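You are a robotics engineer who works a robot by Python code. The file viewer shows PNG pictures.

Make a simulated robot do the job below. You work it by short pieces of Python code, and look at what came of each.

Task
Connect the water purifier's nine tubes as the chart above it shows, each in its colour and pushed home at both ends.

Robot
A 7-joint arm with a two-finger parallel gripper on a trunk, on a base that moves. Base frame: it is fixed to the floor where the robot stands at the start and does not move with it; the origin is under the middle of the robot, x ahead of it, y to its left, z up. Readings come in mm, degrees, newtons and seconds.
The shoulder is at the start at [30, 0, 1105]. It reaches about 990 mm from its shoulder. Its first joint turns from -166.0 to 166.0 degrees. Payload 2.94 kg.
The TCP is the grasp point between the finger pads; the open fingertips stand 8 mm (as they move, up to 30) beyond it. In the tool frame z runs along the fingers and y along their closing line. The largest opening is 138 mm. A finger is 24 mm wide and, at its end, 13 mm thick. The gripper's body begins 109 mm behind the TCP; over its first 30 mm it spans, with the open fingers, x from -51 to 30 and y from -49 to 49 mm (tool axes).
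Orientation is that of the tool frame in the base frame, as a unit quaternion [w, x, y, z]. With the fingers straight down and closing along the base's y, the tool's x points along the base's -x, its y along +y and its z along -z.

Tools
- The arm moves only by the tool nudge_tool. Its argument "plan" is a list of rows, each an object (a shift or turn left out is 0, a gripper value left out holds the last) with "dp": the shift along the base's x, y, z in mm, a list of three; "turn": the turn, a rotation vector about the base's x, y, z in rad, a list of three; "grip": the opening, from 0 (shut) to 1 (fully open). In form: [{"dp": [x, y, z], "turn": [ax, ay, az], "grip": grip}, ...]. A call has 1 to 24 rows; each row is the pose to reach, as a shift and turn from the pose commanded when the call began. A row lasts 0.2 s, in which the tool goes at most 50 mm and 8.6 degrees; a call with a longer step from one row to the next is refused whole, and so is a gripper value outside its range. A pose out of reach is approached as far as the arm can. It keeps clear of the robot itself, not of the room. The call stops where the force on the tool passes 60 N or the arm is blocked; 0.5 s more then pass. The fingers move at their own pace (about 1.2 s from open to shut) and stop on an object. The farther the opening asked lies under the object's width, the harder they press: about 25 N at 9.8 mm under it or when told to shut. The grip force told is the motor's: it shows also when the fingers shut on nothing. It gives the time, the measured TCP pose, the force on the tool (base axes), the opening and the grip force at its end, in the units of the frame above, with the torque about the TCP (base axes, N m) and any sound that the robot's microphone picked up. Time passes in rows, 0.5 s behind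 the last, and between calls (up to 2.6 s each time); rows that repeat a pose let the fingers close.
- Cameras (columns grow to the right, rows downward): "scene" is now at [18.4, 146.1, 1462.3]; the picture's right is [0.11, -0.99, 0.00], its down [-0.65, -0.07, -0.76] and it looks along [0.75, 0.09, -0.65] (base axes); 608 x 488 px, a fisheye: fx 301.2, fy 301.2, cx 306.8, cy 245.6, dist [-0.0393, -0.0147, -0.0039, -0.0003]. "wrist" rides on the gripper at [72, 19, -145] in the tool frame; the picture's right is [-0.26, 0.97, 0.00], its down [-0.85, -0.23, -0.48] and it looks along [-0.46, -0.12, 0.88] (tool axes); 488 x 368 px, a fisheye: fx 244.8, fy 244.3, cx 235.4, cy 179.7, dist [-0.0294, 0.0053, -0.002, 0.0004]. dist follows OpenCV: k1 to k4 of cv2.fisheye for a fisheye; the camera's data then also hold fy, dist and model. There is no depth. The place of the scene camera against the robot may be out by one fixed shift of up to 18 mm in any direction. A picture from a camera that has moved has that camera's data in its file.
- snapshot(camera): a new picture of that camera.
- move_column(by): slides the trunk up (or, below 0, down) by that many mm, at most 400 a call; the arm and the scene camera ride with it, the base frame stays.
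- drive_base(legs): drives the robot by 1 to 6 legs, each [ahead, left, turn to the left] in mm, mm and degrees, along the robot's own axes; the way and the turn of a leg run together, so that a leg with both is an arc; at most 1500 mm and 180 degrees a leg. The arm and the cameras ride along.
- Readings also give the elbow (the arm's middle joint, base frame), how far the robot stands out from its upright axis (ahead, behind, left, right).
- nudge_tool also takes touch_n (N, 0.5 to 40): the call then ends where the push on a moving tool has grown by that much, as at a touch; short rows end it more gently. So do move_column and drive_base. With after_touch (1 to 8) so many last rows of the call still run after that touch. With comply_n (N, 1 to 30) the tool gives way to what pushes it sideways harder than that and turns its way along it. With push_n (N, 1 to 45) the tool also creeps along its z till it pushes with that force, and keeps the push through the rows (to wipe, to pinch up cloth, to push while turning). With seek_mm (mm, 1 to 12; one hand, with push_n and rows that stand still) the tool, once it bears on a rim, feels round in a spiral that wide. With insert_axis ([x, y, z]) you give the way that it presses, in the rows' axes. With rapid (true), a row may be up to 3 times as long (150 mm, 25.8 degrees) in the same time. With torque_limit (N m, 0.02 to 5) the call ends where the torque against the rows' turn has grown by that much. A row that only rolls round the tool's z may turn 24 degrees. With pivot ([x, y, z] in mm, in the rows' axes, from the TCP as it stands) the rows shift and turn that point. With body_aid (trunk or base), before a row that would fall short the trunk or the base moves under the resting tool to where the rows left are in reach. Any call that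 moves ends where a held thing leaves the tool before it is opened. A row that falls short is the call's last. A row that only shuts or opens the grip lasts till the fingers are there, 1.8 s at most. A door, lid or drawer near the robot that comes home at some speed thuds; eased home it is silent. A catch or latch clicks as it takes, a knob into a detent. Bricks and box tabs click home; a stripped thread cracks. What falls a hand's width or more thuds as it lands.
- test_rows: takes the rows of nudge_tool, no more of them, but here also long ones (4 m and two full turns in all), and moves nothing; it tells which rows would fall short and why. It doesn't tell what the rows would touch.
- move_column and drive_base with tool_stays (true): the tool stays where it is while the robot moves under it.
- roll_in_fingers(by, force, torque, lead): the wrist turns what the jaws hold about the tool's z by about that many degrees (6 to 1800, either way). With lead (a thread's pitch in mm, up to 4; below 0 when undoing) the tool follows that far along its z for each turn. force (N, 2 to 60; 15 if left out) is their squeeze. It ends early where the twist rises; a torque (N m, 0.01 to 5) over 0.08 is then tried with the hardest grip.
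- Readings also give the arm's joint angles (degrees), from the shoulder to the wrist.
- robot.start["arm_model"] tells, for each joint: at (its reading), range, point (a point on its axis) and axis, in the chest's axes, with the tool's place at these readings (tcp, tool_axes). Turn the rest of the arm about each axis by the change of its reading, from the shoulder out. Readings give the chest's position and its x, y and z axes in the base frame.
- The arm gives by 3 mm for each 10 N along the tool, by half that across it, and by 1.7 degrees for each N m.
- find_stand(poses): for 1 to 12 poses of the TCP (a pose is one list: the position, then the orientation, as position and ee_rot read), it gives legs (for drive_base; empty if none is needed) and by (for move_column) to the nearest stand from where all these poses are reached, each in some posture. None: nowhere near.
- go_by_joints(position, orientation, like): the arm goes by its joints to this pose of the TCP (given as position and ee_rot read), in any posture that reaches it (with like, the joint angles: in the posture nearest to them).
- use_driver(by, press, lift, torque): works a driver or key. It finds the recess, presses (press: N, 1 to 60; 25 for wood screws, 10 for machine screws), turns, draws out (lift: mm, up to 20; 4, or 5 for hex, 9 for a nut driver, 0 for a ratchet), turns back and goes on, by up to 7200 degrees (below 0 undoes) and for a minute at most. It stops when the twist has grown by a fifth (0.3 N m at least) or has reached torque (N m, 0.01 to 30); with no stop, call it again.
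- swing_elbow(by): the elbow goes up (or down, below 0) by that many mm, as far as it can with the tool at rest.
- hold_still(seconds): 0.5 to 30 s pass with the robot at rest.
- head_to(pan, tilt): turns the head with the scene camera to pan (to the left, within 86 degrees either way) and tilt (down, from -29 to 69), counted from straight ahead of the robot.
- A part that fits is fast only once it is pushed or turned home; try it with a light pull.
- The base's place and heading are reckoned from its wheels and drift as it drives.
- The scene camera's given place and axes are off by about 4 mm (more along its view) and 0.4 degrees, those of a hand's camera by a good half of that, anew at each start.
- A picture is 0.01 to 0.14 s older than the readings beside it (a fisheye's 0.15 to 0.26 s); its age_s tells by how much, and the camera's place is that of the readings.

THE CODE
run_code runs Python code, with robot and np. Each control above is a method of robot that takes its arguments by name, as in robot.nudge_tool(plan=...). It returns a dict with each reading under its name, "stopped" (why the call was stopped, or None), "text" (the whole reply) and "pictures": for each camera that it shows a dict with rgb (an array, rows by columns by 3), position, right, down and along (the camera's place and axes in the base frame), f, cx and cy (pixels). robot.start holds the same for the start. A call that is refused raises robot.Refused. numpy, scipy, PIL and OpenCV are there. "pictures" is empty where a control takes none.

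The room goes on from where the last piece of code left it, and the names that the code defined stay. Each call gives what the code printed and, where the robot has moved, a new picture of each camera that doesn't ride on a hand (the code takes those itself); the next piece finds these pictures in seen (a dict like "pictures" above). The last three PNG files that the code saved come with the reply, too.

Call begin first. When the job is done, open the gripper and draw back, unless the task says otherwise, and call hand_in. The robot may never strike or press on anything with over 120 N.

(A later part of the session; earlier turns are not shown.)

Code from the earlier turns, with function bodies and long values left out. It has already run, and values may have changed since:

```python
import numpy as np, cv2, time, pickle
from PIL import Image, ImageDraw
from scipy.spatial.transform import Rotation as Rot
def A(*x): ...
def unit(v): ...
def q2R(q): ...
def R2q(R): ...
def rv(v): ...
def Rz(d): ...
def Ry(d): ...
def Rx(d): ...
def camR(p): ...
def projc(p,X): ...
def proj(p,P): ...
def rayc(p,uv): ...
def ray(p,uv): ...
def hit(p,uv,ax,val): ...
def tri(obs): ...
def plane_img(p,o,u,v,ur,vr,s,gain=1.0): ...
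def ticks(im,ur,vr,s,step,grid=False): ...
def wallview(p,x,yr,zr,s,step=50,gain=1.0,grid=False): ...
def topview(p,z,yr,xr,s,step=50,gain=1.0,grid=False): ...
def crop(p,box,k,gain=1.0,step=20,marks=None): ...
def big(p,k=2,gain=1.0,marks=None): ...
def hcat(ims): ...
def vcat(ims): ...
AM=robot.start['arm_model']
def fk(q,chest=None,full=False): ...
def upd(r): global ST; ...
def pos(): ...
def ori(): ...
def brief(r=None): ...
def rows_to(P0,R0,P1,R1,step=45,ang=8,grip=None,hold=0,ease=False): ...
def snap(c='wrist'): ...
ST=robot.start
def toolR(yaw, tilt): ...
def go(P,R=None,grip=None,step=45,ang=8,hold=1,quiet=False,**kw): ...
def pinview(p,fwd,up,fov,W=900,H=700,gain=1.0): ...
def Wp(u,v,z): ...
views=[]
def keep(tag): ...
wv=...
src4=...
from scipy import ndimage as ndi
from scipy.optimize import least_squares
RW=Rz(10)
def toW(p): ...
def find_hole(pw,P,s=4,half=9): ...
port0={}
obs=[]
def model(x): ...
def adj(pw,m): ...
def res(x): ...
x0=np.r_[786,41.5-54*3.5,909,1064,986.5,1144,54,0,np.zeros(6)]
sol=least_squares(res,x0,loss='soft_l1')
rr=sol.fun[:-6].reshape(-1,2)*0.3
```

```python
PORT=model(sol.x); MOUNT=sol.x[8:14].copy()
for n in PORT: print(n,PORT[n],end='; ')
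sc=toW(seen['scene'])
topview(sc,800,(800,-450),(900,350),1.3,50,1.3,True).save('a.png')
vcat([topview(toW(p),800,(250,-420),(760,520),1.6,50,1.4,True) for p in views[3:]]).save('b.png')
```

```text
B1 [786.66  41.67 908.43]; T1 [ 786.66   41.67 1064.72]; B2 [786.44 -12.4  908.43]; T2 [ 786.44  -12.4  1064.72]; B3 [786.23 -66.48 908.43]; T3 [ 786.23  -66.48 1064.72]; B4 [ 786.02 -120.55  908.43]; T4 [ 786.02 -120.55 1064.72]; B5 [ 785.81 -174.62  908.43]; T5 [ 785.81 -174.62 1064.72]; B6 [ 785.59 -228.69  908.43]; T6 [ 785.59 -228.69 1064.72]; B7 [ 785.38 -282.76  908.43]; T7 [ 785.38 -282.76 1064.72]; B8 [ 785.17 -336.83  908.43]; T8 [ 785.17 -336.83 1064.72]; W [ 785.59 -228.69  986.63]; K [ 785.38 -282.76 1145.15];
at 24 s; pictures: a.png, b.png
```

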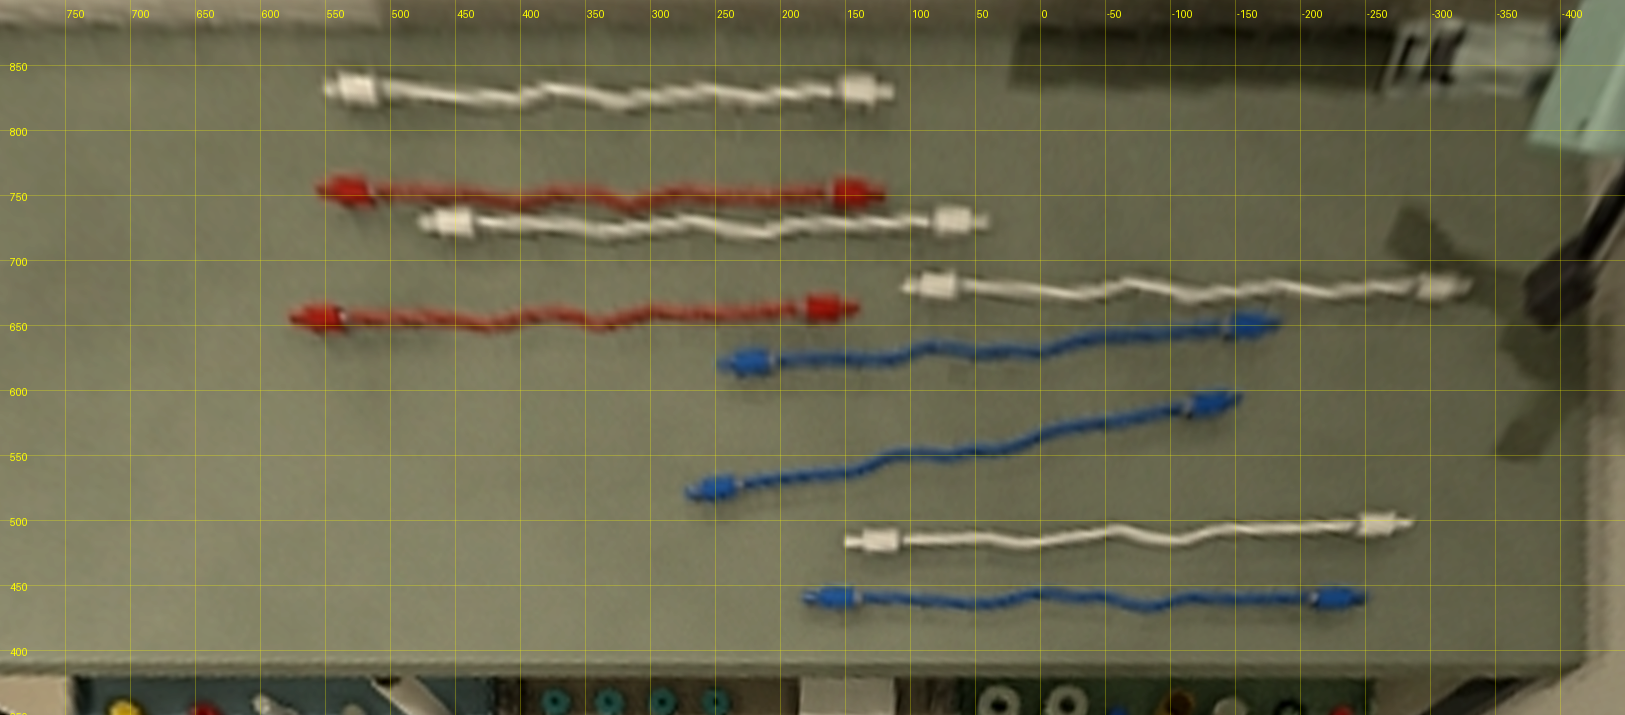

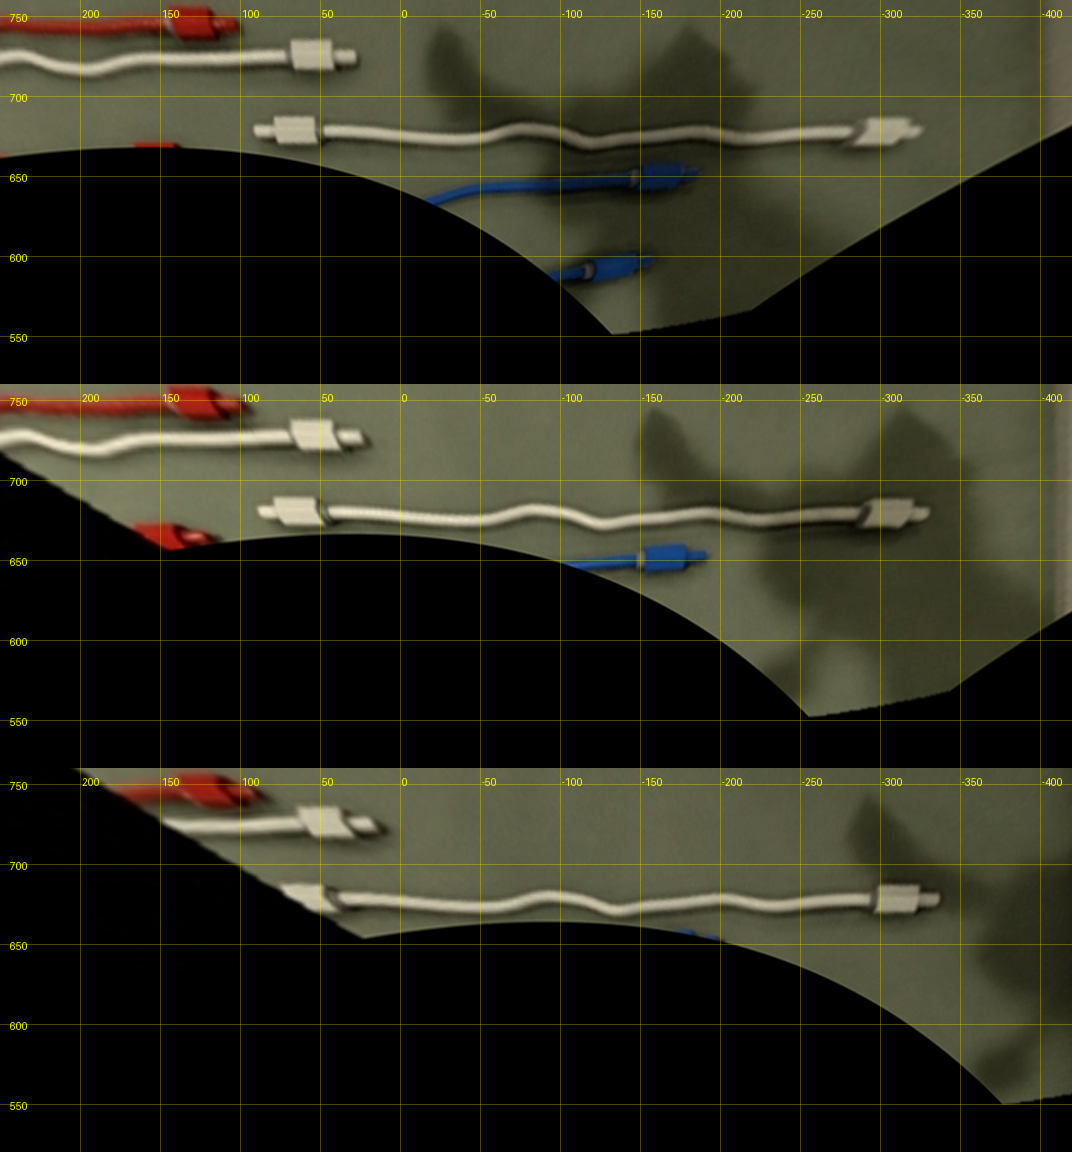

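```python
src5=r'''
def posW(): return RW.T@pos()
def oriW(): return RW.T@ori()
def briefW(r=None):
    r=r or ST
    extra=[l for l in r['text'].split('\n') if l.split(':')[0] not in ('clock','position','ee_rot','force','torque','finger_gap','gripper_force','joint angles','elbow','trunk travel left (down, up)','robot x, y, heading','stands out','chest position','chest axes','head pan, tilt','mean force',"joints allow a turn about the tool's z of")]
    F=r.get('mean force',r['force'])
    print('t%.0f'%r.get('clock'),'P',np.round(RW.T@np.array(r['position']),1),'F',np.round(RW.T@np.array(F),1),'gap',r['finger_gap'],'gf',r['gripper_force'],'q',np.round(r['joint angles']).astype(int).tolist(),'el',np.round(RW.T@np.array(r['elbow'])).astype(int).tolist(),r['stopped'] or '',extra or '')
def goW(P,R=None,grip=None,quiet=False,**kw):
    r=go(None if P is None else RW@np.asarray(P,float),None if R is None else RW@R,grip,quiet=True,**kw)
    if not quiet: briefW(r)
    return r
def still(s=0.5): return upd(robot.hold_still(seconds=s))
def wcam(settle=True):
    if settle: still(0.5)
    p=toW(robot.snapshot(camera='wrist')['pictures']['wrist']); p['tcp']=posW(); p['R']=oriW(); p['gap']=ST['finger_gap']
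    return adj(p,MOUNT)
def scam():
    return toW(robot.snapshot(camera='scene')['pictures']['scene'])
def setgrip(g,n=1):
    return upd(robot.nudge_tool(plan=[{'grip':float(g)}]*n))
def flip(I): return I.transpose(Image.ROTATE_180)
'''
open('lib5.py','w').write(src5); exec(src5)
goW(A(600,-150,1050),toolR(0,40))
goW(A(470,50,1100),toolR(0,20))
fv=[]
for g in (0.5,0.3,0.2,0.1,0.0):
    setgrip(g); briefW(); fv.append((wcam(),scam()))
c=proj(fv[0][1],posW()).astype(int)
vcat([hcat([crop(s,(c[0]-50,c[1]-70,c[0]+50,c[1]+40),3,1.4) for w,s in fv]),hcat([flip(crop(w,(160,100,310,250),2,1.4)) for w,s in fv])]).save('a.png')
```

```text
t26 P [ 600.4 -148.5 1050.1] F [ 0.4 -0.1  0.2] gap 137.9 gf 0.0 q [-142, -16, -148, 114, -163, -14, 145] el [129, -92, 1439]  
t27 P [ 593.2 -142.1 1050.3] F [ 1.6 -0.6  0.6] gap 137.9 gf 0.0 q [-141, -15, -147, 115, -162, -15, 145] el [125, -85, 1444]  ['out of reach, approached as far as the arm can: row 1 (row 1: joint 3, 5 at its end (1 is at the shoulder); short by 30.0 mm and 3.0 degrees)']
t28 P [ 593.4 -142.  1050.2] F [-0.1 -0.   0.2] gap 68.7 gf 0.0 q [-141, -15, -147, 115, -162, -15, 145] el [125, -85, 1444]  
t30 P [ 593.4 -142.  1050.2] F [ 0.   0.1 -0.1] gap 42.3 gf 0.0 q [-141, -15, -147, 115, -162, -15, 145] el [125, -85, 1444]  
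t31 P [ 593.4 -142.  1050.2] F [0.3 0.5 0.1] gap 27.8 gf 0.0 q [-141, -15, -147, 115, -162, -15, 145] el [125, -85, 1444]  
t32 P [ 593.4 -142.  1050.2] F [-0.2 -0.   0.1] gap 13.7 gf 0.1 q [-141, -15, -147, 115, -162, -15, 145] el [125, -85, 1444]  
t33 P [ 593.4 -142.  1050.2] F [-0.1  0.2 -0.3] gap 0.0 gf 20.4 q [-141, -15, -147, 115, -162, -15, 145] el [125, -85, 1444]
at 33 s; pictures: scene, a.png
```

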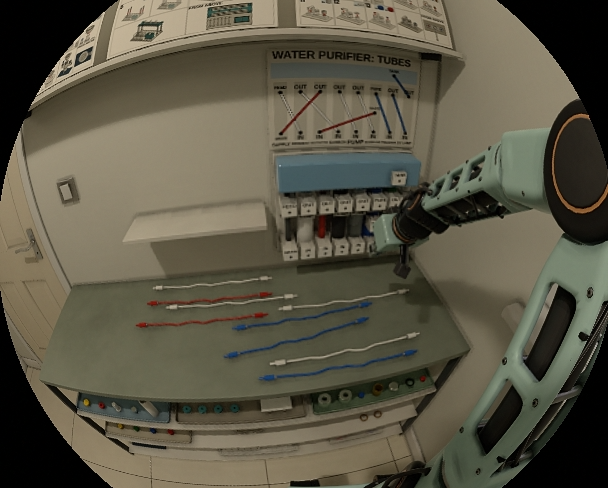

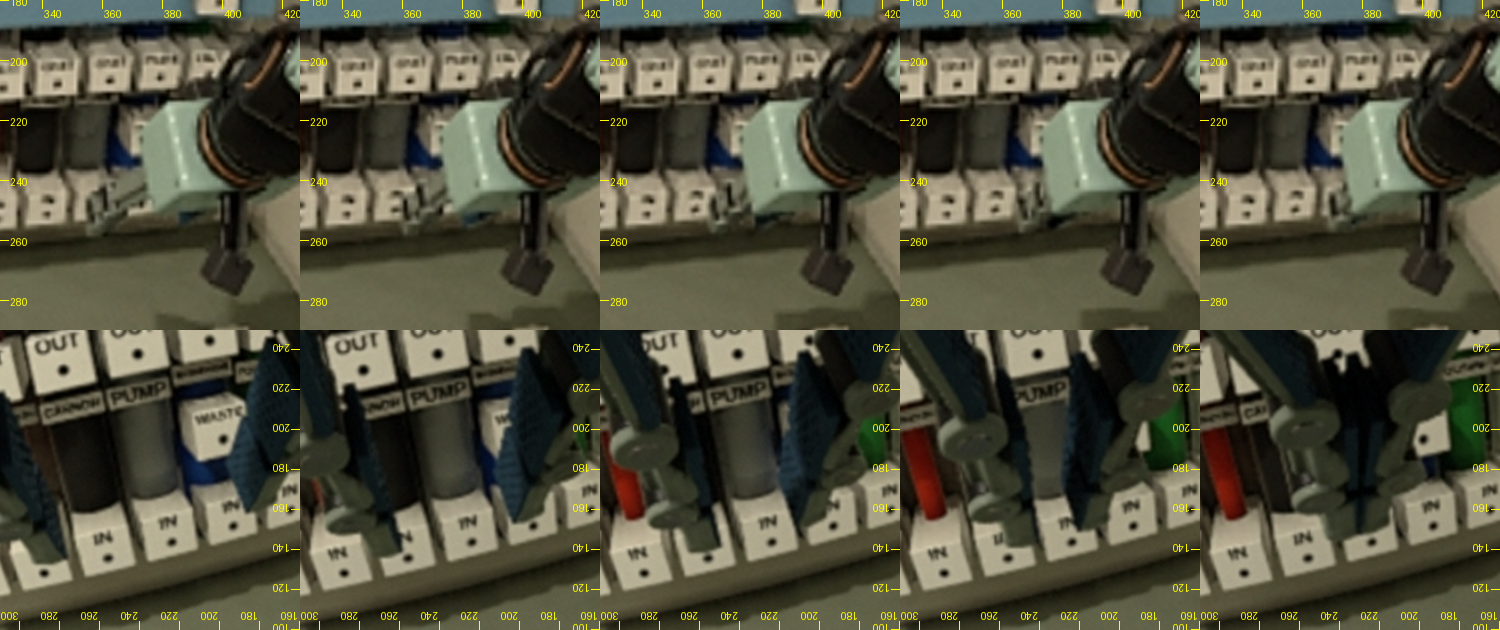

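```python
src6=r'''
QLO=np.array(AM['range'])[:,0]; QHI=np.array(AM['range'])[:,1]
def chestW(dz=0,d=(0,0)):
    return (RW.T@np.array(ST['chest position'])+A(d[0],d[1],dz),RW.T@np.array(ST['chest axes']).T)
def fkW(q,ch=None,full=False): return fk(q,ch or chestW(),full)
def ik(P,R,q0,qref=None,ch=None,w=(0,0,1,0,0.3,0,0)):
    ch=ch or chestW(); qref=np.array(q0,float) if qref is None else np.array(qref,float); w=np.array(w)
    def f(q):
        p,r=fk(q,ch)
        return np.r_[p-P,Rot.from_matrix(r@R.T).as_rotvec()*300,(q-qref)*w*0.01]
    s=least_squares(f,np.clip(q0,QLO+1e-3,QHI-1e-3),bounds=(QLO,QHI))
    return s.x,float(np.linalg.norm(s.fun[:6]))
'''
open('lib6.py','w').write(src6); exec(src6)
print(fkW(ST['joint angles'])[0],posW())
qr=A(0,20,0,100,0,30,0)
for dz in (0,-100,-200):
    ch=chestW(dz)
    print('dz',dz)
    for nm,P,R in [('B1',A(760,42,930),toolR(0,30)),('B8',A(760,-337,930),toolR(0,30)),('T1',A(760,42,1086),toolR(0,30)),('K',A(760,-283,1166),toolR(0,30)),('mid',A(550,-150,1000),toolR(0,30)),('pick a',A(440,-215,814),toolR(-90,30)),('pick h',A(750,145,814),toolR(-90,30)),('pickL',A(600,0,814),toolR(90,30)),('pick135',A(480,-50,814),toolR(135,30)),('pick180',A(450,-150,814),toolR(180,30))]:
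        q0=qr.copy()
        if 'pick' in nm: q0[6]={'pick a':90,'pick h':90,'pickL':-90,'pick135':-130,'pick180':-170}[nm]
        q,e=ik(P,R,q0,qr,ch); print('  ',nm,np.round(q),round(e,1),fkW(q,ch,True)[2][3].round())
```

```text
[ 592.43 -141.72 1051.71] [ 593.36 -141.99 1050.2 ]
dz 0
   B1 [-15.  46.  -1.  77.  -4.  27.   8.] 0.0 [ 313.   19. 1328.]
   B8 [ 20.  63.   2.  44.  17.  47. -38.] 0.0 [ 322. -172. 1237.]
   T1 [-15.  38.  -0.  65.  -3.  47.   6.] 0.0 [ 277.   15. 1368.]
   K [ 15.  60.  -2.  11.  14.  81. -24.] 5.0 [ 328. -145. 1254.]
   mid [ 12.  15.   2. 117.  27.  22. -43.] 0.0 [ 148.  -52. 1444.]
   pick a [ -3.  39.  -4. 119. -61.  31. 136.] 0.0 [ 283.  -37. 1361.]
   pick h [-32.  89.   2.  11. -30.  86. 114.] 47.5 [ 365.  128. 1080.]
   pickL [   5.   56.    3.   80.   33.   56. -125.] 0.0 [ 337.  -84. 1278.]
   pick135 [   5.   53.    1.   86.   15.   68. -158.] 0.0 [ 329.  -86. 1292.]
   pick180 [  26.   60.   33.   83.  -34.   78. -172.] 0.0 [ 306. -180. 1260.]
dz -100
   B1 [-15.  40.  -0.  71.  -3.  39.   7.] 0.0 [ 286.   16. 1259.]
   B8 [ 20.  60.   1.  34.  15.  60. -34.] 0.0 [ 316. -167. 1155.]
   T1 [-15.  38.  -0.  49.  -2.  63.   5.] 0.0 [ 278.   15. 1267.]
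   K [ 15.  53.  -2.  11.  14.  83. -23.] 39.5 [ 310. -136. 1192.]
   mid [ 11.   8.   0. 108.  17.  37. -32.] 0.0 [ 105.  -34. 1358.]
   pick a [ -2.  26.  -2. 119. -48.  40. 118.] 0.0 [ 214.  -33. 1315.]
   pick h [-33.  81.  -7.  11. -21.  93. 109.] 47.2 [ 364.  129. 1028.]
   pickL [   4.   46.    2.   80.   31.   64. -119.] 0.0 [ 304.  -74. 1230.]
   pick135 [   5.   43.    1.   86.   15.   78. -156.] 0.0 [ 292.  -75. 1244.]
   pick180 [  30.   52.   41.   83.  -32.   89. -172.] 0.0 [ 273. -181. 1207.]
dz -200
   B1 [-15.  37.  -0.  59.  -3.  54.   6.] 0.0 [ 273.   14. 1171.]
   B8 [ 19.  64.  -3.  11.  18.  77. -29.] 11.6 [ 325. -170. 1034.]
   T1 [-15.  50.  -3.  11.   0.  88.   4.] 10.5 [ 325.   18. 1112.]
   K [ 15.  47.  -3.  11.  15.  84. -21.] 81.3 [ 290. -127. 1125.]
   mid [ 11.   4.   0.  96.  13.  52. -26.] 0.0 [  86.  -26. 1262.]
   pick a [ -1.  15.  -1. 115. -38.  52. 104.] 0.0 [ 152.  -26. 1245.]
   pick h [-32.  73.   4.  11. -33.  99. 107.] 56.9 [358. 128. 975.]
   pickL [   4.   39.    2.   76.   29.   75. -113.] 0.0 [ 275.  -65. 1164.]
   pick135 [   5.   36.    1.   81.   14.   89. -153.] 0.0 [ 259.  -66. 1178.]
   pick180 [  34.   47.   50.   79.  -32.  101. -172.] 0.0 [ 246. -179. 1136.]
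at 33 s; pictures: none, as the robot has not moved
```

```python
Pt,Rt=A(480,-60,1120),toolR(0,20)
qt,e=ik(Pt,Rt,qr); print(qt,e)
q0=np.array(ST['joint angles'])
for f in np.linspace(0,1,11):
    P,R,pts,ax=fkW(q0+(qt-q0)*f,full=True)
    print(round(f,1),P.round(),pts[3].round(),pts[5].round(),(P+R@A(72,19,-145)).round())
```

```text
[ -1.31  -1.98  -0.02 112.46   3.88  49.8  -10.7 ] 1.1227323178607049e-05
0.0 [ 592. -142. 1052.] [ 124.  -84. 1445.] [ 417. -144. 1260.] [ 444. -124. 1116.]
0.1 [ 619. -149. 1113.] [ 102.  -90. 1449.] [ 407. -145. 1284.] [ 461. -127. 1148.]
0.2 [ 630. -170. 1171.] [  81.  -89. 1453.] [ 397. -144. 1309.] [ 471. -135. 1182.]
0.3 [ 626. -194. 1216.] [  62.  -83. 1457.] [ 386. -138. 1332.] [ 471. -144. 1212.]
0.4 [ 611. -216. 1243.] [  47.  -73. 1460.] [ 377. -129. 1353.] [ 462. -150. 1234.]
0.5 [ 589. -228. 1250.] [  37.  -60. 1462.] [ 371. -117. 1369.] [ 447. -149. 1246.]
0.6 [ 565. -227. 1238.] [  32.  -46. 1464.] [ 368. -103. 1379.] [ 428. -140. 1250.]
0.7 [ 541. -210. 1211.] [  32.  -32. 1466.] [ 369.  -90. 1385.] [ 408. -123. 1247.]
0.8 [ 518. -176. 1177.] [  36.  -21. 1466.] [ 373.  -77. 1385.] [ 389.  -98. 1240.]
0.9 [ 497. -125. 1143.] [  43.  -13. 1466.] [ 380.  -67. 1382.] [ 374.  -70. 1235.]
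1.0 [ 480.  -60. 1120.] [  51.   -9. 1466.] [ 387.  -60. 1376.] [ 363.  -41. 1232.]
at 33 s; pictures: none, as the robot has not moved
```

```python
def goJ(P,R,like):
    r=upd(robot.go_by_joints(position=(RW@np.asarray(P,float)).tolist(),orientation=R2q(RW@R),like=[float(x) for x in like])); briefW(r); return r
goJ(Pt,Rt,qt)
r=upd(robot.head_to(pan=-10,tilt=68)); s=snap('scene')
big(s,2,1.3).save('a.png')
print(ST['text'])
```

```text
t39 P [ 479.1  -60.2 1120.4] F [ 0.5  0.4 -1.3] gap 0.0 gf 19.8 q [-12, -2, -10, 113, 3, 50, -10] el [51, -15, 1468]  
clock: 39.9
position: [482.5, 23.8, 1120.4]
ee_rot: [0.174, -0.087, 0.981, 0.015]
force: [0.1, 1.1, 0.2]
torque: [0.0, 0.01, -0.02]
finger_gap: 0.0
gripper_force: 20.2
joint angles: [-11.8, -2.1, -10.3, 112.5, 3.3, 49.6, -10.4]
elbow: [53.1, -5.4, 1467.8]
trunk travel left (down, up): [-325.0, 128.0]
robot x, y, heading: [-0.9, 1.3, 0.1]
stands out: [505.0, 283.0, 283.0, 283.0]
chest position: [0.8, 0.4, 1106.0]
chest axes: [[1.0, 0.0, 0.0], [0.0, 1.0, 0.0], [0.0, 0.0, 1.0]]
head pan, tilt: [-2.5, 43.3]
cut short: leg 1
at 40 s; pictures: scene, a.png
```

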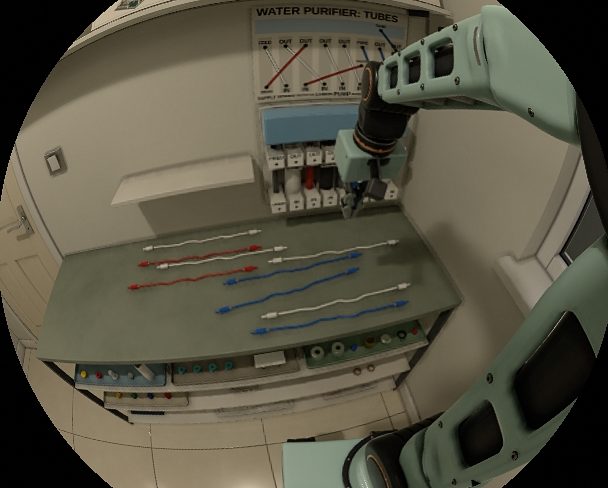

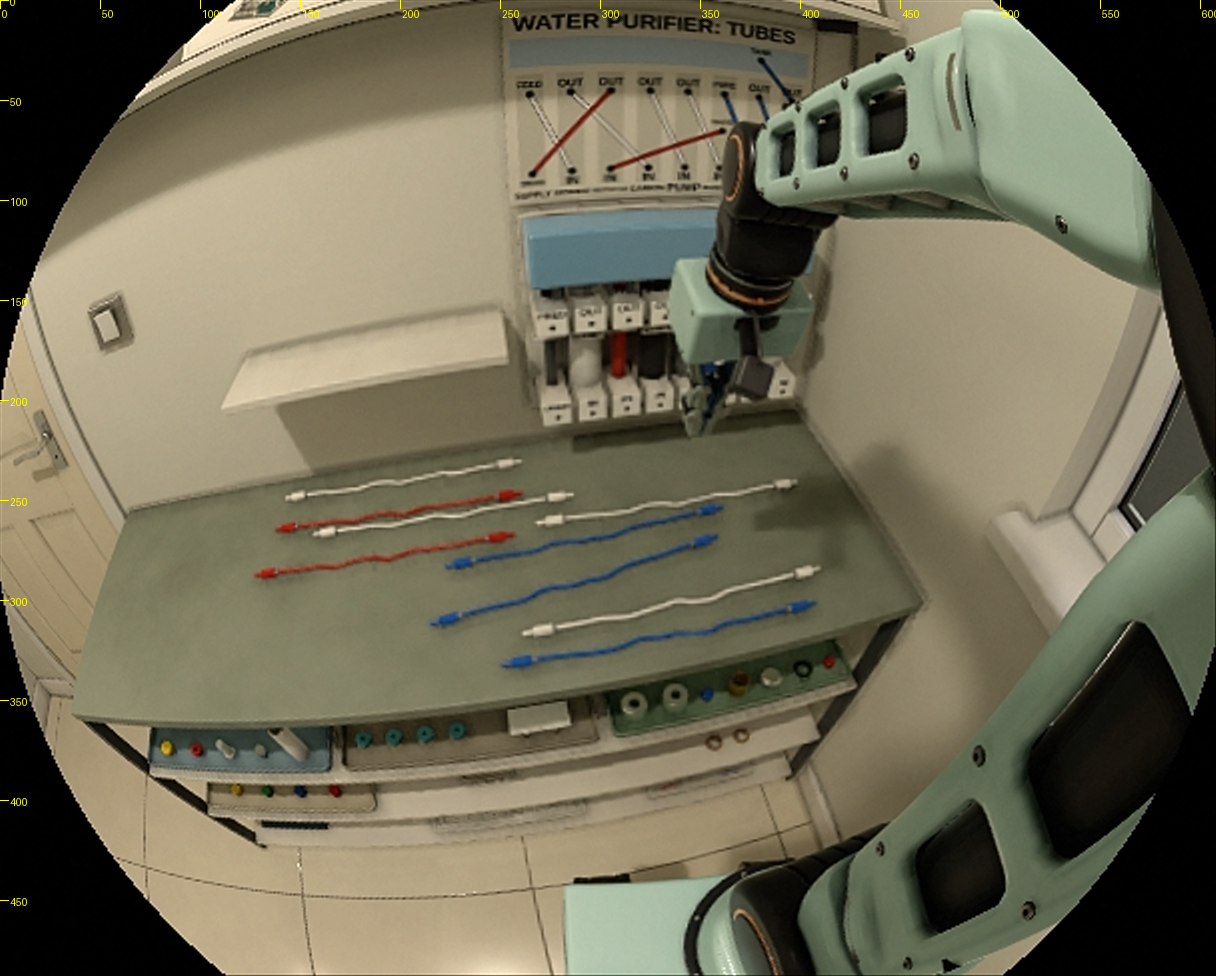

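```python
r=upd(robot.drive_base(legs=[[0,0,10],[60,0,0]])); print(r['text'])
r=upd(robot.head_to(pan=-5,tilt=42)); briefW()
p=wcam()
wallview(p,786,(100,-400),(1200,860),2,50,1.3,True).save('a.png')
```

```text
clock: 41.7
position: [532.6, 117.2, 1120.0]
ee_rot: [0.172, -0.171, 0.97, 0.03]
force: [0.5, -0.1, -0.2]
torque: [-0.02, 0.01, 0.0]
finger_gap: 0.0
gripper_force: 20.1
joint angles: [-11.8, -2.1, -10.3, 112.5, 3.3, 49.6, -10.4]
elbow: [110.6, 19.0, 1466.1]
trunk travel left (down, up): [-325.0, 128.0]
robot x, y, heading: [56.6, 11.8, 10.1]
stands out: [505.0, 283.0, 283.0, 283.0]
chest position: [58.5, 11.2, 1104.4]
chest axes: [[0.9849, 0.1731, -0.0002], [-0.1731, 0.9849, 0.0], [0.0002, 0.0, 1.0]]
head pan, tilt: [-2.5, 43.3]
t43 P [ 545.    23.  1120.1] F [ 0.4 -0.2 -0.4] gap 0.0 gf 19.6 q [-12, -2, -10, 112, 3, 50, -10] el [112, 0, 1466]
at 43 s; pictures: scene, a.png
```

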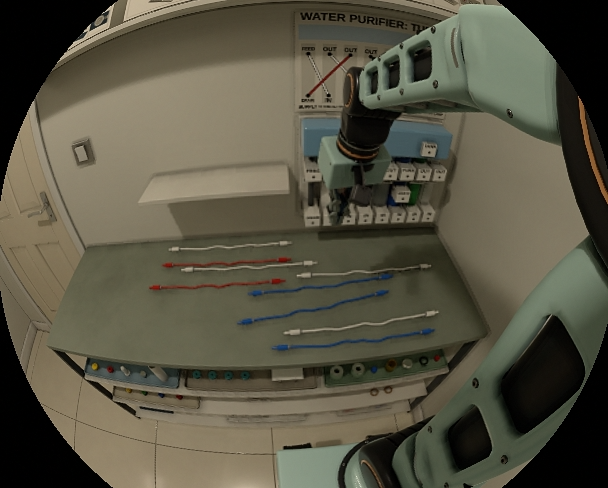

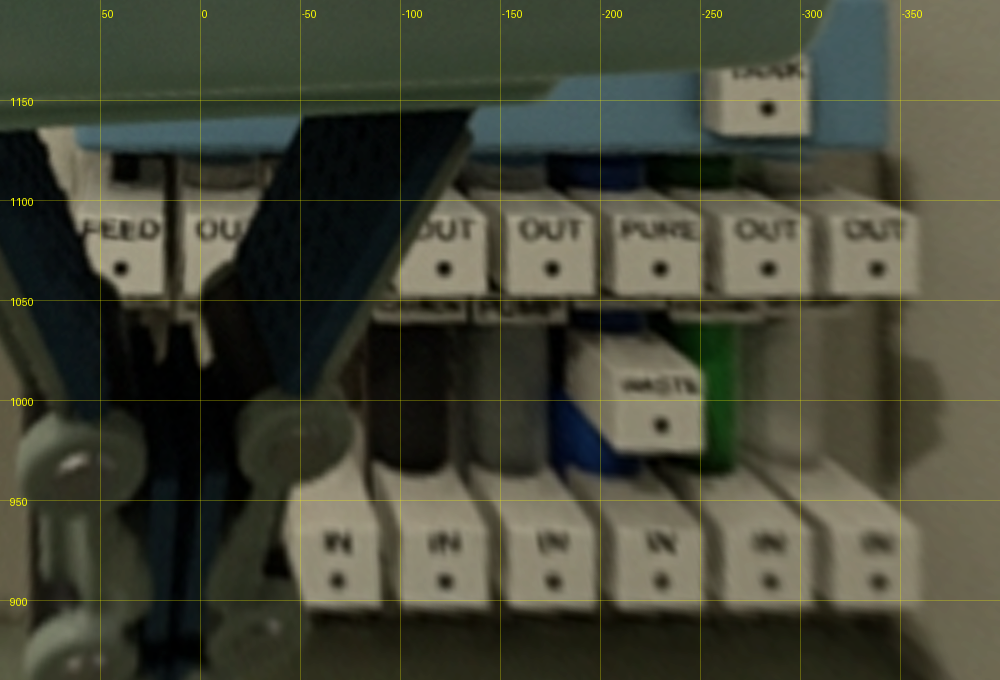

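```python
TILT=32
goW(A(540,-200,960),toolR(-90,TILT),grip=0.1)
goW(A(560,-260,850),toolR(-90,TILT))
p=wcam(); flip(big(p,2,1.4)).save('a.png')
pA=p
```

```text
t46 P [ 538.5 -198.   960.4] F [ 0.4 -0.2  0.1] gap 14.1 gf 0.0 q [-10, 26, -21, 111, -33, 45, 106] el [276, 22, 1412]  
t48 P [ 559.5 -261.7  848.8] F [-0.8  0.1  0.4] gap 14.1 gf 0.0 q [-3, 44, -22, 105, -33, 30, 106] el [360, 1, 1341]
at 48 s; pictures: scene, a.png
```

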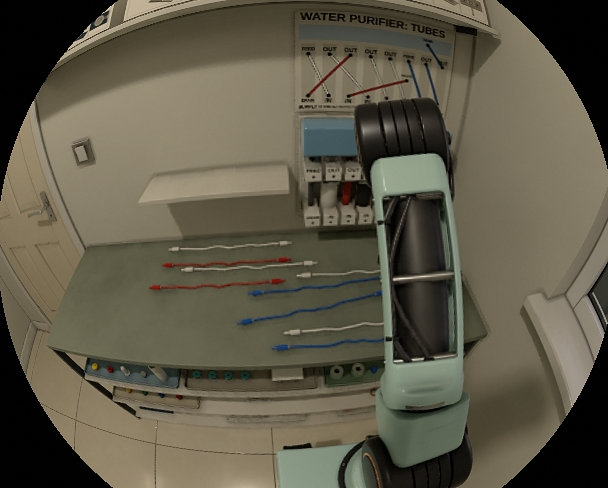

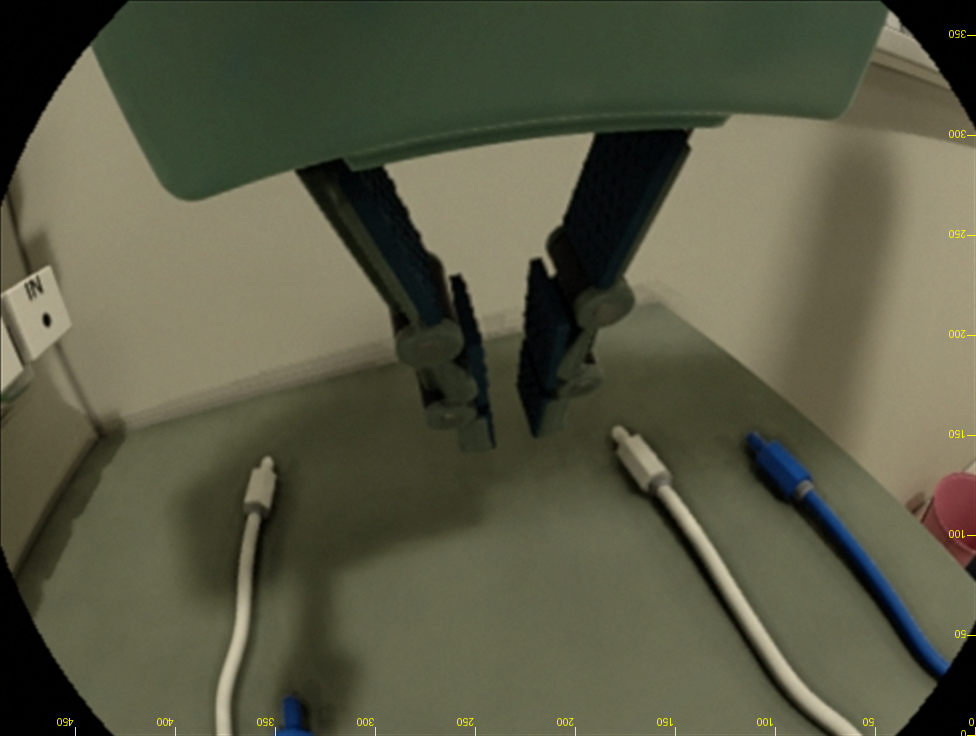

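```python
def tocam(p):
    # camera expressed in the tool frame
    q=dict(p); R=p['R']; q['position']=R.T@(p['position']-p['tcp'])
    for k in ('right','down','along'): q[k]=R.T@p[k]
    return q
ct=tocam(pA); print(ct['position'],ct['along'])
for uv in [(240.7,143.7),(220.3,149.2),(256,141.5),(207,153)]: print(hit(ct,uv,0,12))
r=goW(posW()+A(0,0,-45),step=5,hold=0,touch_n=3)
still(); briefW()
pB=wcam(); flip(crop(pB,(80,60,400,260),4,1.4)).save('a.png')
```

```text
[  71.53   17.24 -146.01] [-0.46 -0.13  0.88]
[12.    4.62 21.01]
[ 12.   -10.76  20.41]
[12.   15.79 17.74]
[ 12.   -20.95  19.77]
t 50.6 P [597.3, -160.6, 809.9] F [0.1, 0.6, 0.5] T [0.01, 0.01, 0.02] gap 14.1 gf 0.1 q [-4.0, 48.9, -23.2, 104.5, -32.5, 26.4, 108.5] stop stopped in row 9: the force on the tool changed by as much as was asked; the commanded pose now lies on the row's line, as far along as the tool got ["joints allow a turn about the tool's z of: [140.0, -310.0]", "stopped in row 9: the force on the tool changed by as much as was asked; the commanded pose now lies on the row's line, as far along as the tool got"]
t51 P [ 560.3 -261.9  809.9] F [0.2 0.6 0.5] gap 14.1 gf 0.1 q [-4, 49, -23, 104, -32, 26, 108] el [381, 6, 1320] stopped in row 9: the force on the tool changed by as much as was asked; the commanded pose now lies on the row's line, as far along as the tool got ["stopped in row 9: the force on the tool changed by as much as was asked; the commanded pose now lies on the row's line, as far along as the tool got"]
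t51 P [ 560.2 -262.1  810. ] F [0.  0.1 0.8] gap 14.1 gf 0.1 q [-4, 49, -23, 104, -32, 26, 108] el [381, 6, 1320]
at 52 s; pictures: scene, a.png
```

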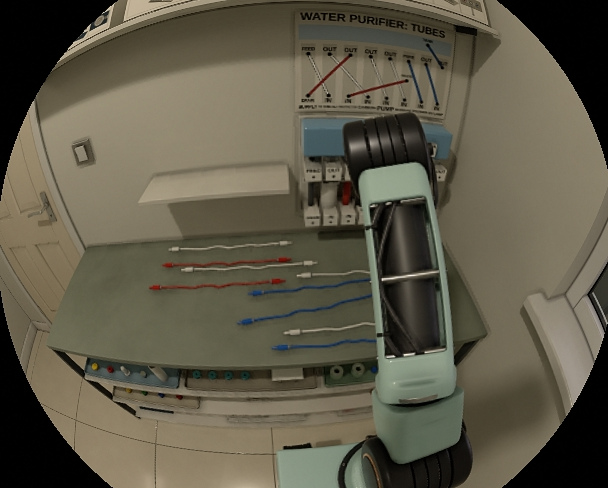

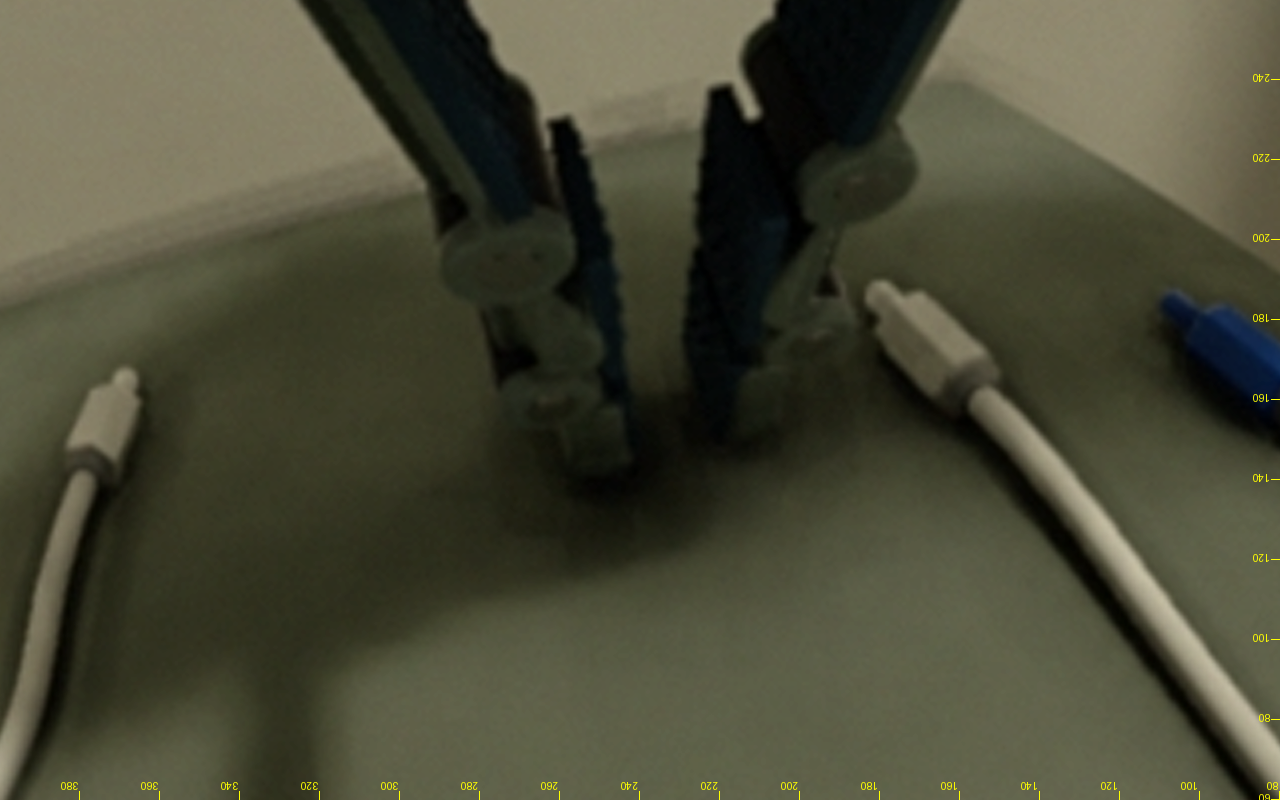

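```python
def briefW(r=None):
    r=r or ST
    extra=[l for l in r['text'].split('\n') if l.split(':')[0] not in ('clock','position','ee_rot','force','torque','finger_gap','gripper_force','joint angles','elbow','trunk travel left (down, up)','robot x, y, heading','stands out','chest position','chest axes','head pan, tilt','mean force',"joints allow a turn about the tool's z of")]
    F=r.get('mean force',r['force'])
    print('t%.0f'%r.get('clock'),'P',np.round(RW.T@np.array(r['position']),1),'F',np.round(RW.T@np.array(F),1),'gap',r['finger_gap'],'gf',r['gripper_force'],'q',np.round(r['joint angles']).astype(int).tolist(),'el',np.round(RW.T@np.array(r['elbow'])).astype(int).tolist(),extra or '')
def go(P,R=None,grip=None,step=45,ang=8,hold=1,quiet=False,**kw):
    R=ori() if R is None else R
    P=pos() if P is None else np.asarray(P,float)
    for it in range(5):
        rows=rows_to(pos(),ori(),P,R,step,ang,grip,hold)
        last=len(rows)<=24
        r=upd(robot.nudge_tool(plan=rows[:24],**kw))
        if r['stopped'] or last or 'out of reach' in r['text']: break
    return r
def rawcam():
    still(0.5)
    p=toW(robot.snapshot(camera='wrist')['pictures']['wrist']); p['tcp']=posW(); p['R']=oriW(); p['gap']=ST['finger_gap']
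    return p
goW(posW()+A(0,0,40),quiet=True)
goW(A(600,-180,980),toolR(-45,TILT),grip=0.2)
cal=[]
poses=[(690,-150,1000,-45,32,0),(700,-100,1000,-30,35,0),(700,-150,1000,0,35,-40),(700,-150,1000,0,38,-80),(700,-150,1100,0,42,-80),(700,-150,1100,0,42,-40),(700,-150,1100,0,42,0),(720,-250,1100,0,32,0),(720,-50,1100,0,32,0),(700,-100,1100,0,42,40),(700,-100,1100,0,42,80),(700,-100,1000,0,38,80),(700,-100,1000,0,35,40),(700,-120,1000,30,32,0),(720,-50,945,0,32,0),(720,-150,945,0,32,0),(720,-250,945,0,32,0)]
for u,v,z,yaw,tl,roll in poses:
    r=goW(A(u,v,z),toolR(yaw,tl)@Rz(roll),quiet=True)
    if r['stopped'] or 'out of reach' in r['text']: briefW(); break
    cal.append(rawcam()); print(np.round(ST['joint angles']).astype(int),end=' ')
briefW()
vcat([hcat([flip(Image.fromarray(p['rgb'])).resize((325,245)) for p in cal[i:i+6]]) for i in range(0,len(cal),6)]).save('a.png')
```

```text
t54 P [ 599.7 -180.4  980.2] F [ 0.2  0.5 -0.1] gap 27.9 gf 0.1 q [0, 19, -12, 117, -40, 22, 68] el [233, -9, 1438] 
[  0  28  -7  99 -32  32  63] [  0  25  -3 105 -38  23  60] [ 53  33  46 104 -36  20 -30] [ 60  35  54 106 -51  20 -57] [ 71  31  68 104 -42  26 -65] [ 66  26  60 103 -27  23 -36] [ 60  22  50 103 -13  22  -8] [ 57  35  46  80 -18  44 -14] [ 37  24  41  93 -23  38  12] [ 46  17  40 106  -7  20  34] [ 38  15  29 106   4  19  64] [ 30  24  21 109  -1  11  67] [ 36  26  30 106 -19  17  43] [ 64  48  65  93 -31  40 -28] [ 29  34  30 103 -41  18  28] [ 45  39  38  99 -37  21  12] [ 56  47  44  90 -35  26  -3] t87 P [ 720.8 -250.7  945.1] F [-0.1 -0.1  0.3] gap 27.9 gf 0.0 q [56, 47, 44, 90, -35, 26, -3] el [265, -217, 1335]
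at 87 s; pictures: scene, a.png
```

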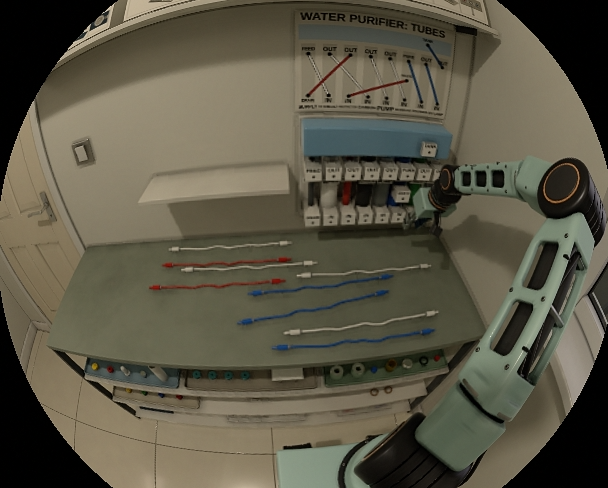

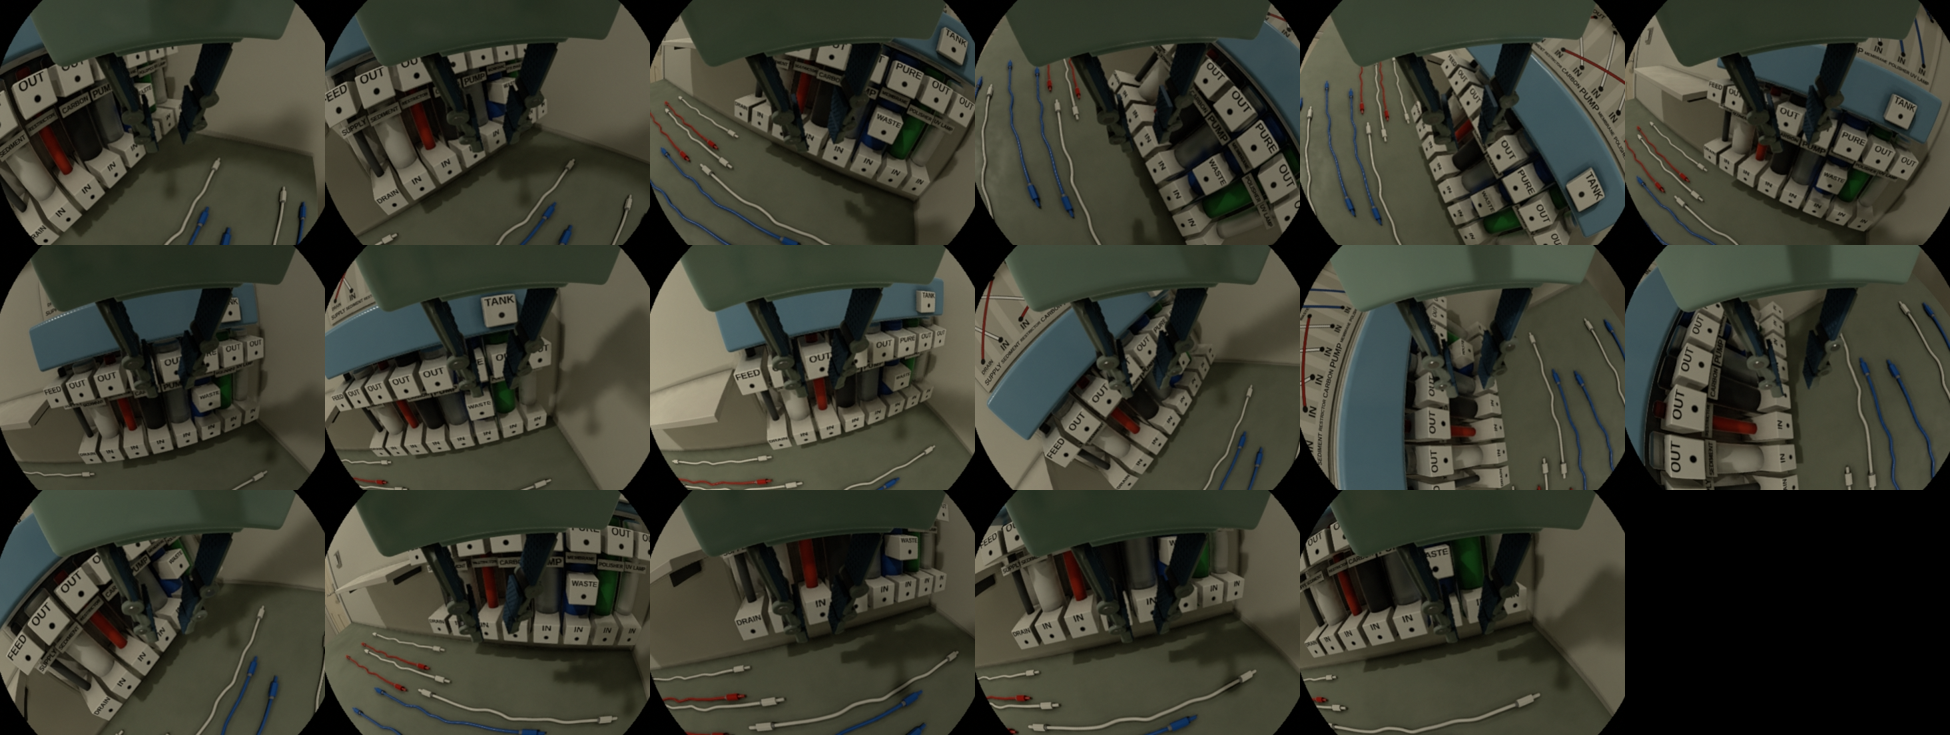

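```python
obs2=[]
for k,p in enumerate(cal):
    pw=adj(p,MOUNT)
    found=[]
    for n,P in PORT.items():
        uv=proj(pw,P)
        if not(5<uv[0]<483 and 5<uv[1]<363): continue
        d=unit(P-pw['position'])
        if d[0]<0.42: continue
        h=find_hole(pw,P)
        if h is not None: found.append((n,h))
    if found:
        med=np.median([h-PORT[n] for n,h in found],0)
        for n,h in found:
            if np.linalg.norm(h-PORT[n]-med)<1.8: obs2.append((k,n,proj(pw,h)))
    print(k,len(found),med.round(1),end=' | ')
def pert(p,e):
    q=dict(p); R=rv(np.radians(e[3:])); q['position']=p['tcp']+R@(p['position']-p['tcp'])+e[:3]
    for k in ('right','down','along'): q[k]=R@p[k]
    return q
N=len(cal)
def res2(x):
    M=model(x); E=x[14:].reshape(N,6)
    cams=[pert(adj(p,x[8:14]),E[i]) for i,p in enumerate(cal)]
    out=[]
    for k in range(N):
        o=[t for t in obs2 if t[0]==k]
        if o: out.append(((proj(cams[k],np.array([M[t[1]] for t in o]))-np.array([t[2] for t in o]))/0.2).ravel())
    return np.concatenate(out+[x[8:11]/2.5,x[11:14]/0.3,(E/A(.5,.5,.5,.1,.1,.1)).ravel()])
sol2=least_squares(res2,np.r_[sol.x[:14],np.zeros(6*N)],loss='soft_l1')
print(); print(sol2.x[:14]); nn=2*len(obs2); print(len(obs2),np.sqrt(np.mean(sol2.fun[:nn]**2))*0.2)
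E=sol2.x[14:].reshape(N,6); print(E.std(0))
C=np.linalg.inv(sol2.jac.T@sol2.jac); print(np.sqrt(np.diag(C))[:14])
pa=dict(pA); pa=adj(pa,sol2.x[8:14]-MOUNT); ct=tocam(pa); print(ct['position'])
for uv in [(240.7,143.7),(220.3,149.2),(256,141.5),(207,153)]: print(hit(ct,uv,0,12))
```

```text
0 9 [0.  0.4 0.4] | 1 11 [0.  0.8 0.2] | 2 12 [0.  0.6 2.9] | 3 12 [0.  2.3 1.4] | 4 15 [0.  2.6 1.1] | 5 15 [ 0.  -1.1  0.1] | 6 15 [ 0.  -0.   0.6] | 7 16 [0.  0.2 0.8] | 8 16 [0.  0.9 0.9] | 9 13 [ 0.  -2.6 -2.7] | 10 10 [ 0.  -1.4 -4.1] | 11 9 [ 0.  -2.9 -2.9] | 12 8 [ 0.  -1.2  0.9] | 13 12 [ 0.  -1.8  1.8] | 14 8 [0.  1.1 1.5] | 15 7 [ 0.  -1.7  0.5] | 16 7 [ 0.  -1.7  0.4] | 
[ 788.01 -146.79  904.12 1060.48  982.28 1140.56   54.04   -0.3     1.1    -3.17    2.22   -0.03   -0.09   -0.01]
186 0.05690477224990862
[0.5  0.65 0.46 0.05 0.03 0.05]
[0.71 0.28 1.01 0.88 0.93 0.87 0.12 0.07 0.35 0.6  0.92 0.04 0.06 0.04]
[  73.39   18.48 -140.86]
[12.    5.71 30.44]
[ 12.   -10.08  29.85]
[12.   17.16 27.08]
[ 12.   -20.54  29.22]
at 87 s; pictures: none, as the robot has not moved
```

```python
MOUNT=sol2.x[8:14].copy(); PORT=model(sol2.x); PX=sol2.x[:8].copy()
pickle.dump((MOUNT,PORT,PX),open('cal.pkl','wb'))
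goW(A(620,-250,930),toolR(0,25),grip=0.35,quiet=True)
goW(A(590,-275,850),toolR(0,20))
v1=wcam()
goW(A(560,-275,850),toolR(0,5))
v2=wcam()
goW(A(520,-250,880),toolR(-45,25),quiet=True)
goW(A(497,-262,850),toolR(-90,TILT))
v3=wcam()
vcat([topview(p,786,(-215,-305),(520,475),10,10,1.5,True) for p in (v1,v2,v3)]).save('a.png')
hcat([flip(big(p,1,1.4)) for p in (v1,v2,v3)]).save('b.png')
```

```text
t90 P [ 590.7 -273.8  848.2] F [ 0.3  0.  -0.6] gap 48.0 gf 0.1 q [64, 46, 40, 104, -38, 25, -5] el [234, -244, 1332] 
t91 P [ 560.6 -274.8  851.3] F [ 0.2 -0.2  0.2] gap 48.0 gf 0.1 q [59, 47, 38, 96, -36, 44, -6] el [257, -232, 1329] 
t95 P [ 497.4 -262.7  848. ] F [ 0.1 -0.1 -0.5] gap 48.0 gf 0.0 q [-9, 40, -30, 118, -35, 22, 109] el [342, 23, 1363]
at 96 s; pictures: scene, a.png, b.png
```

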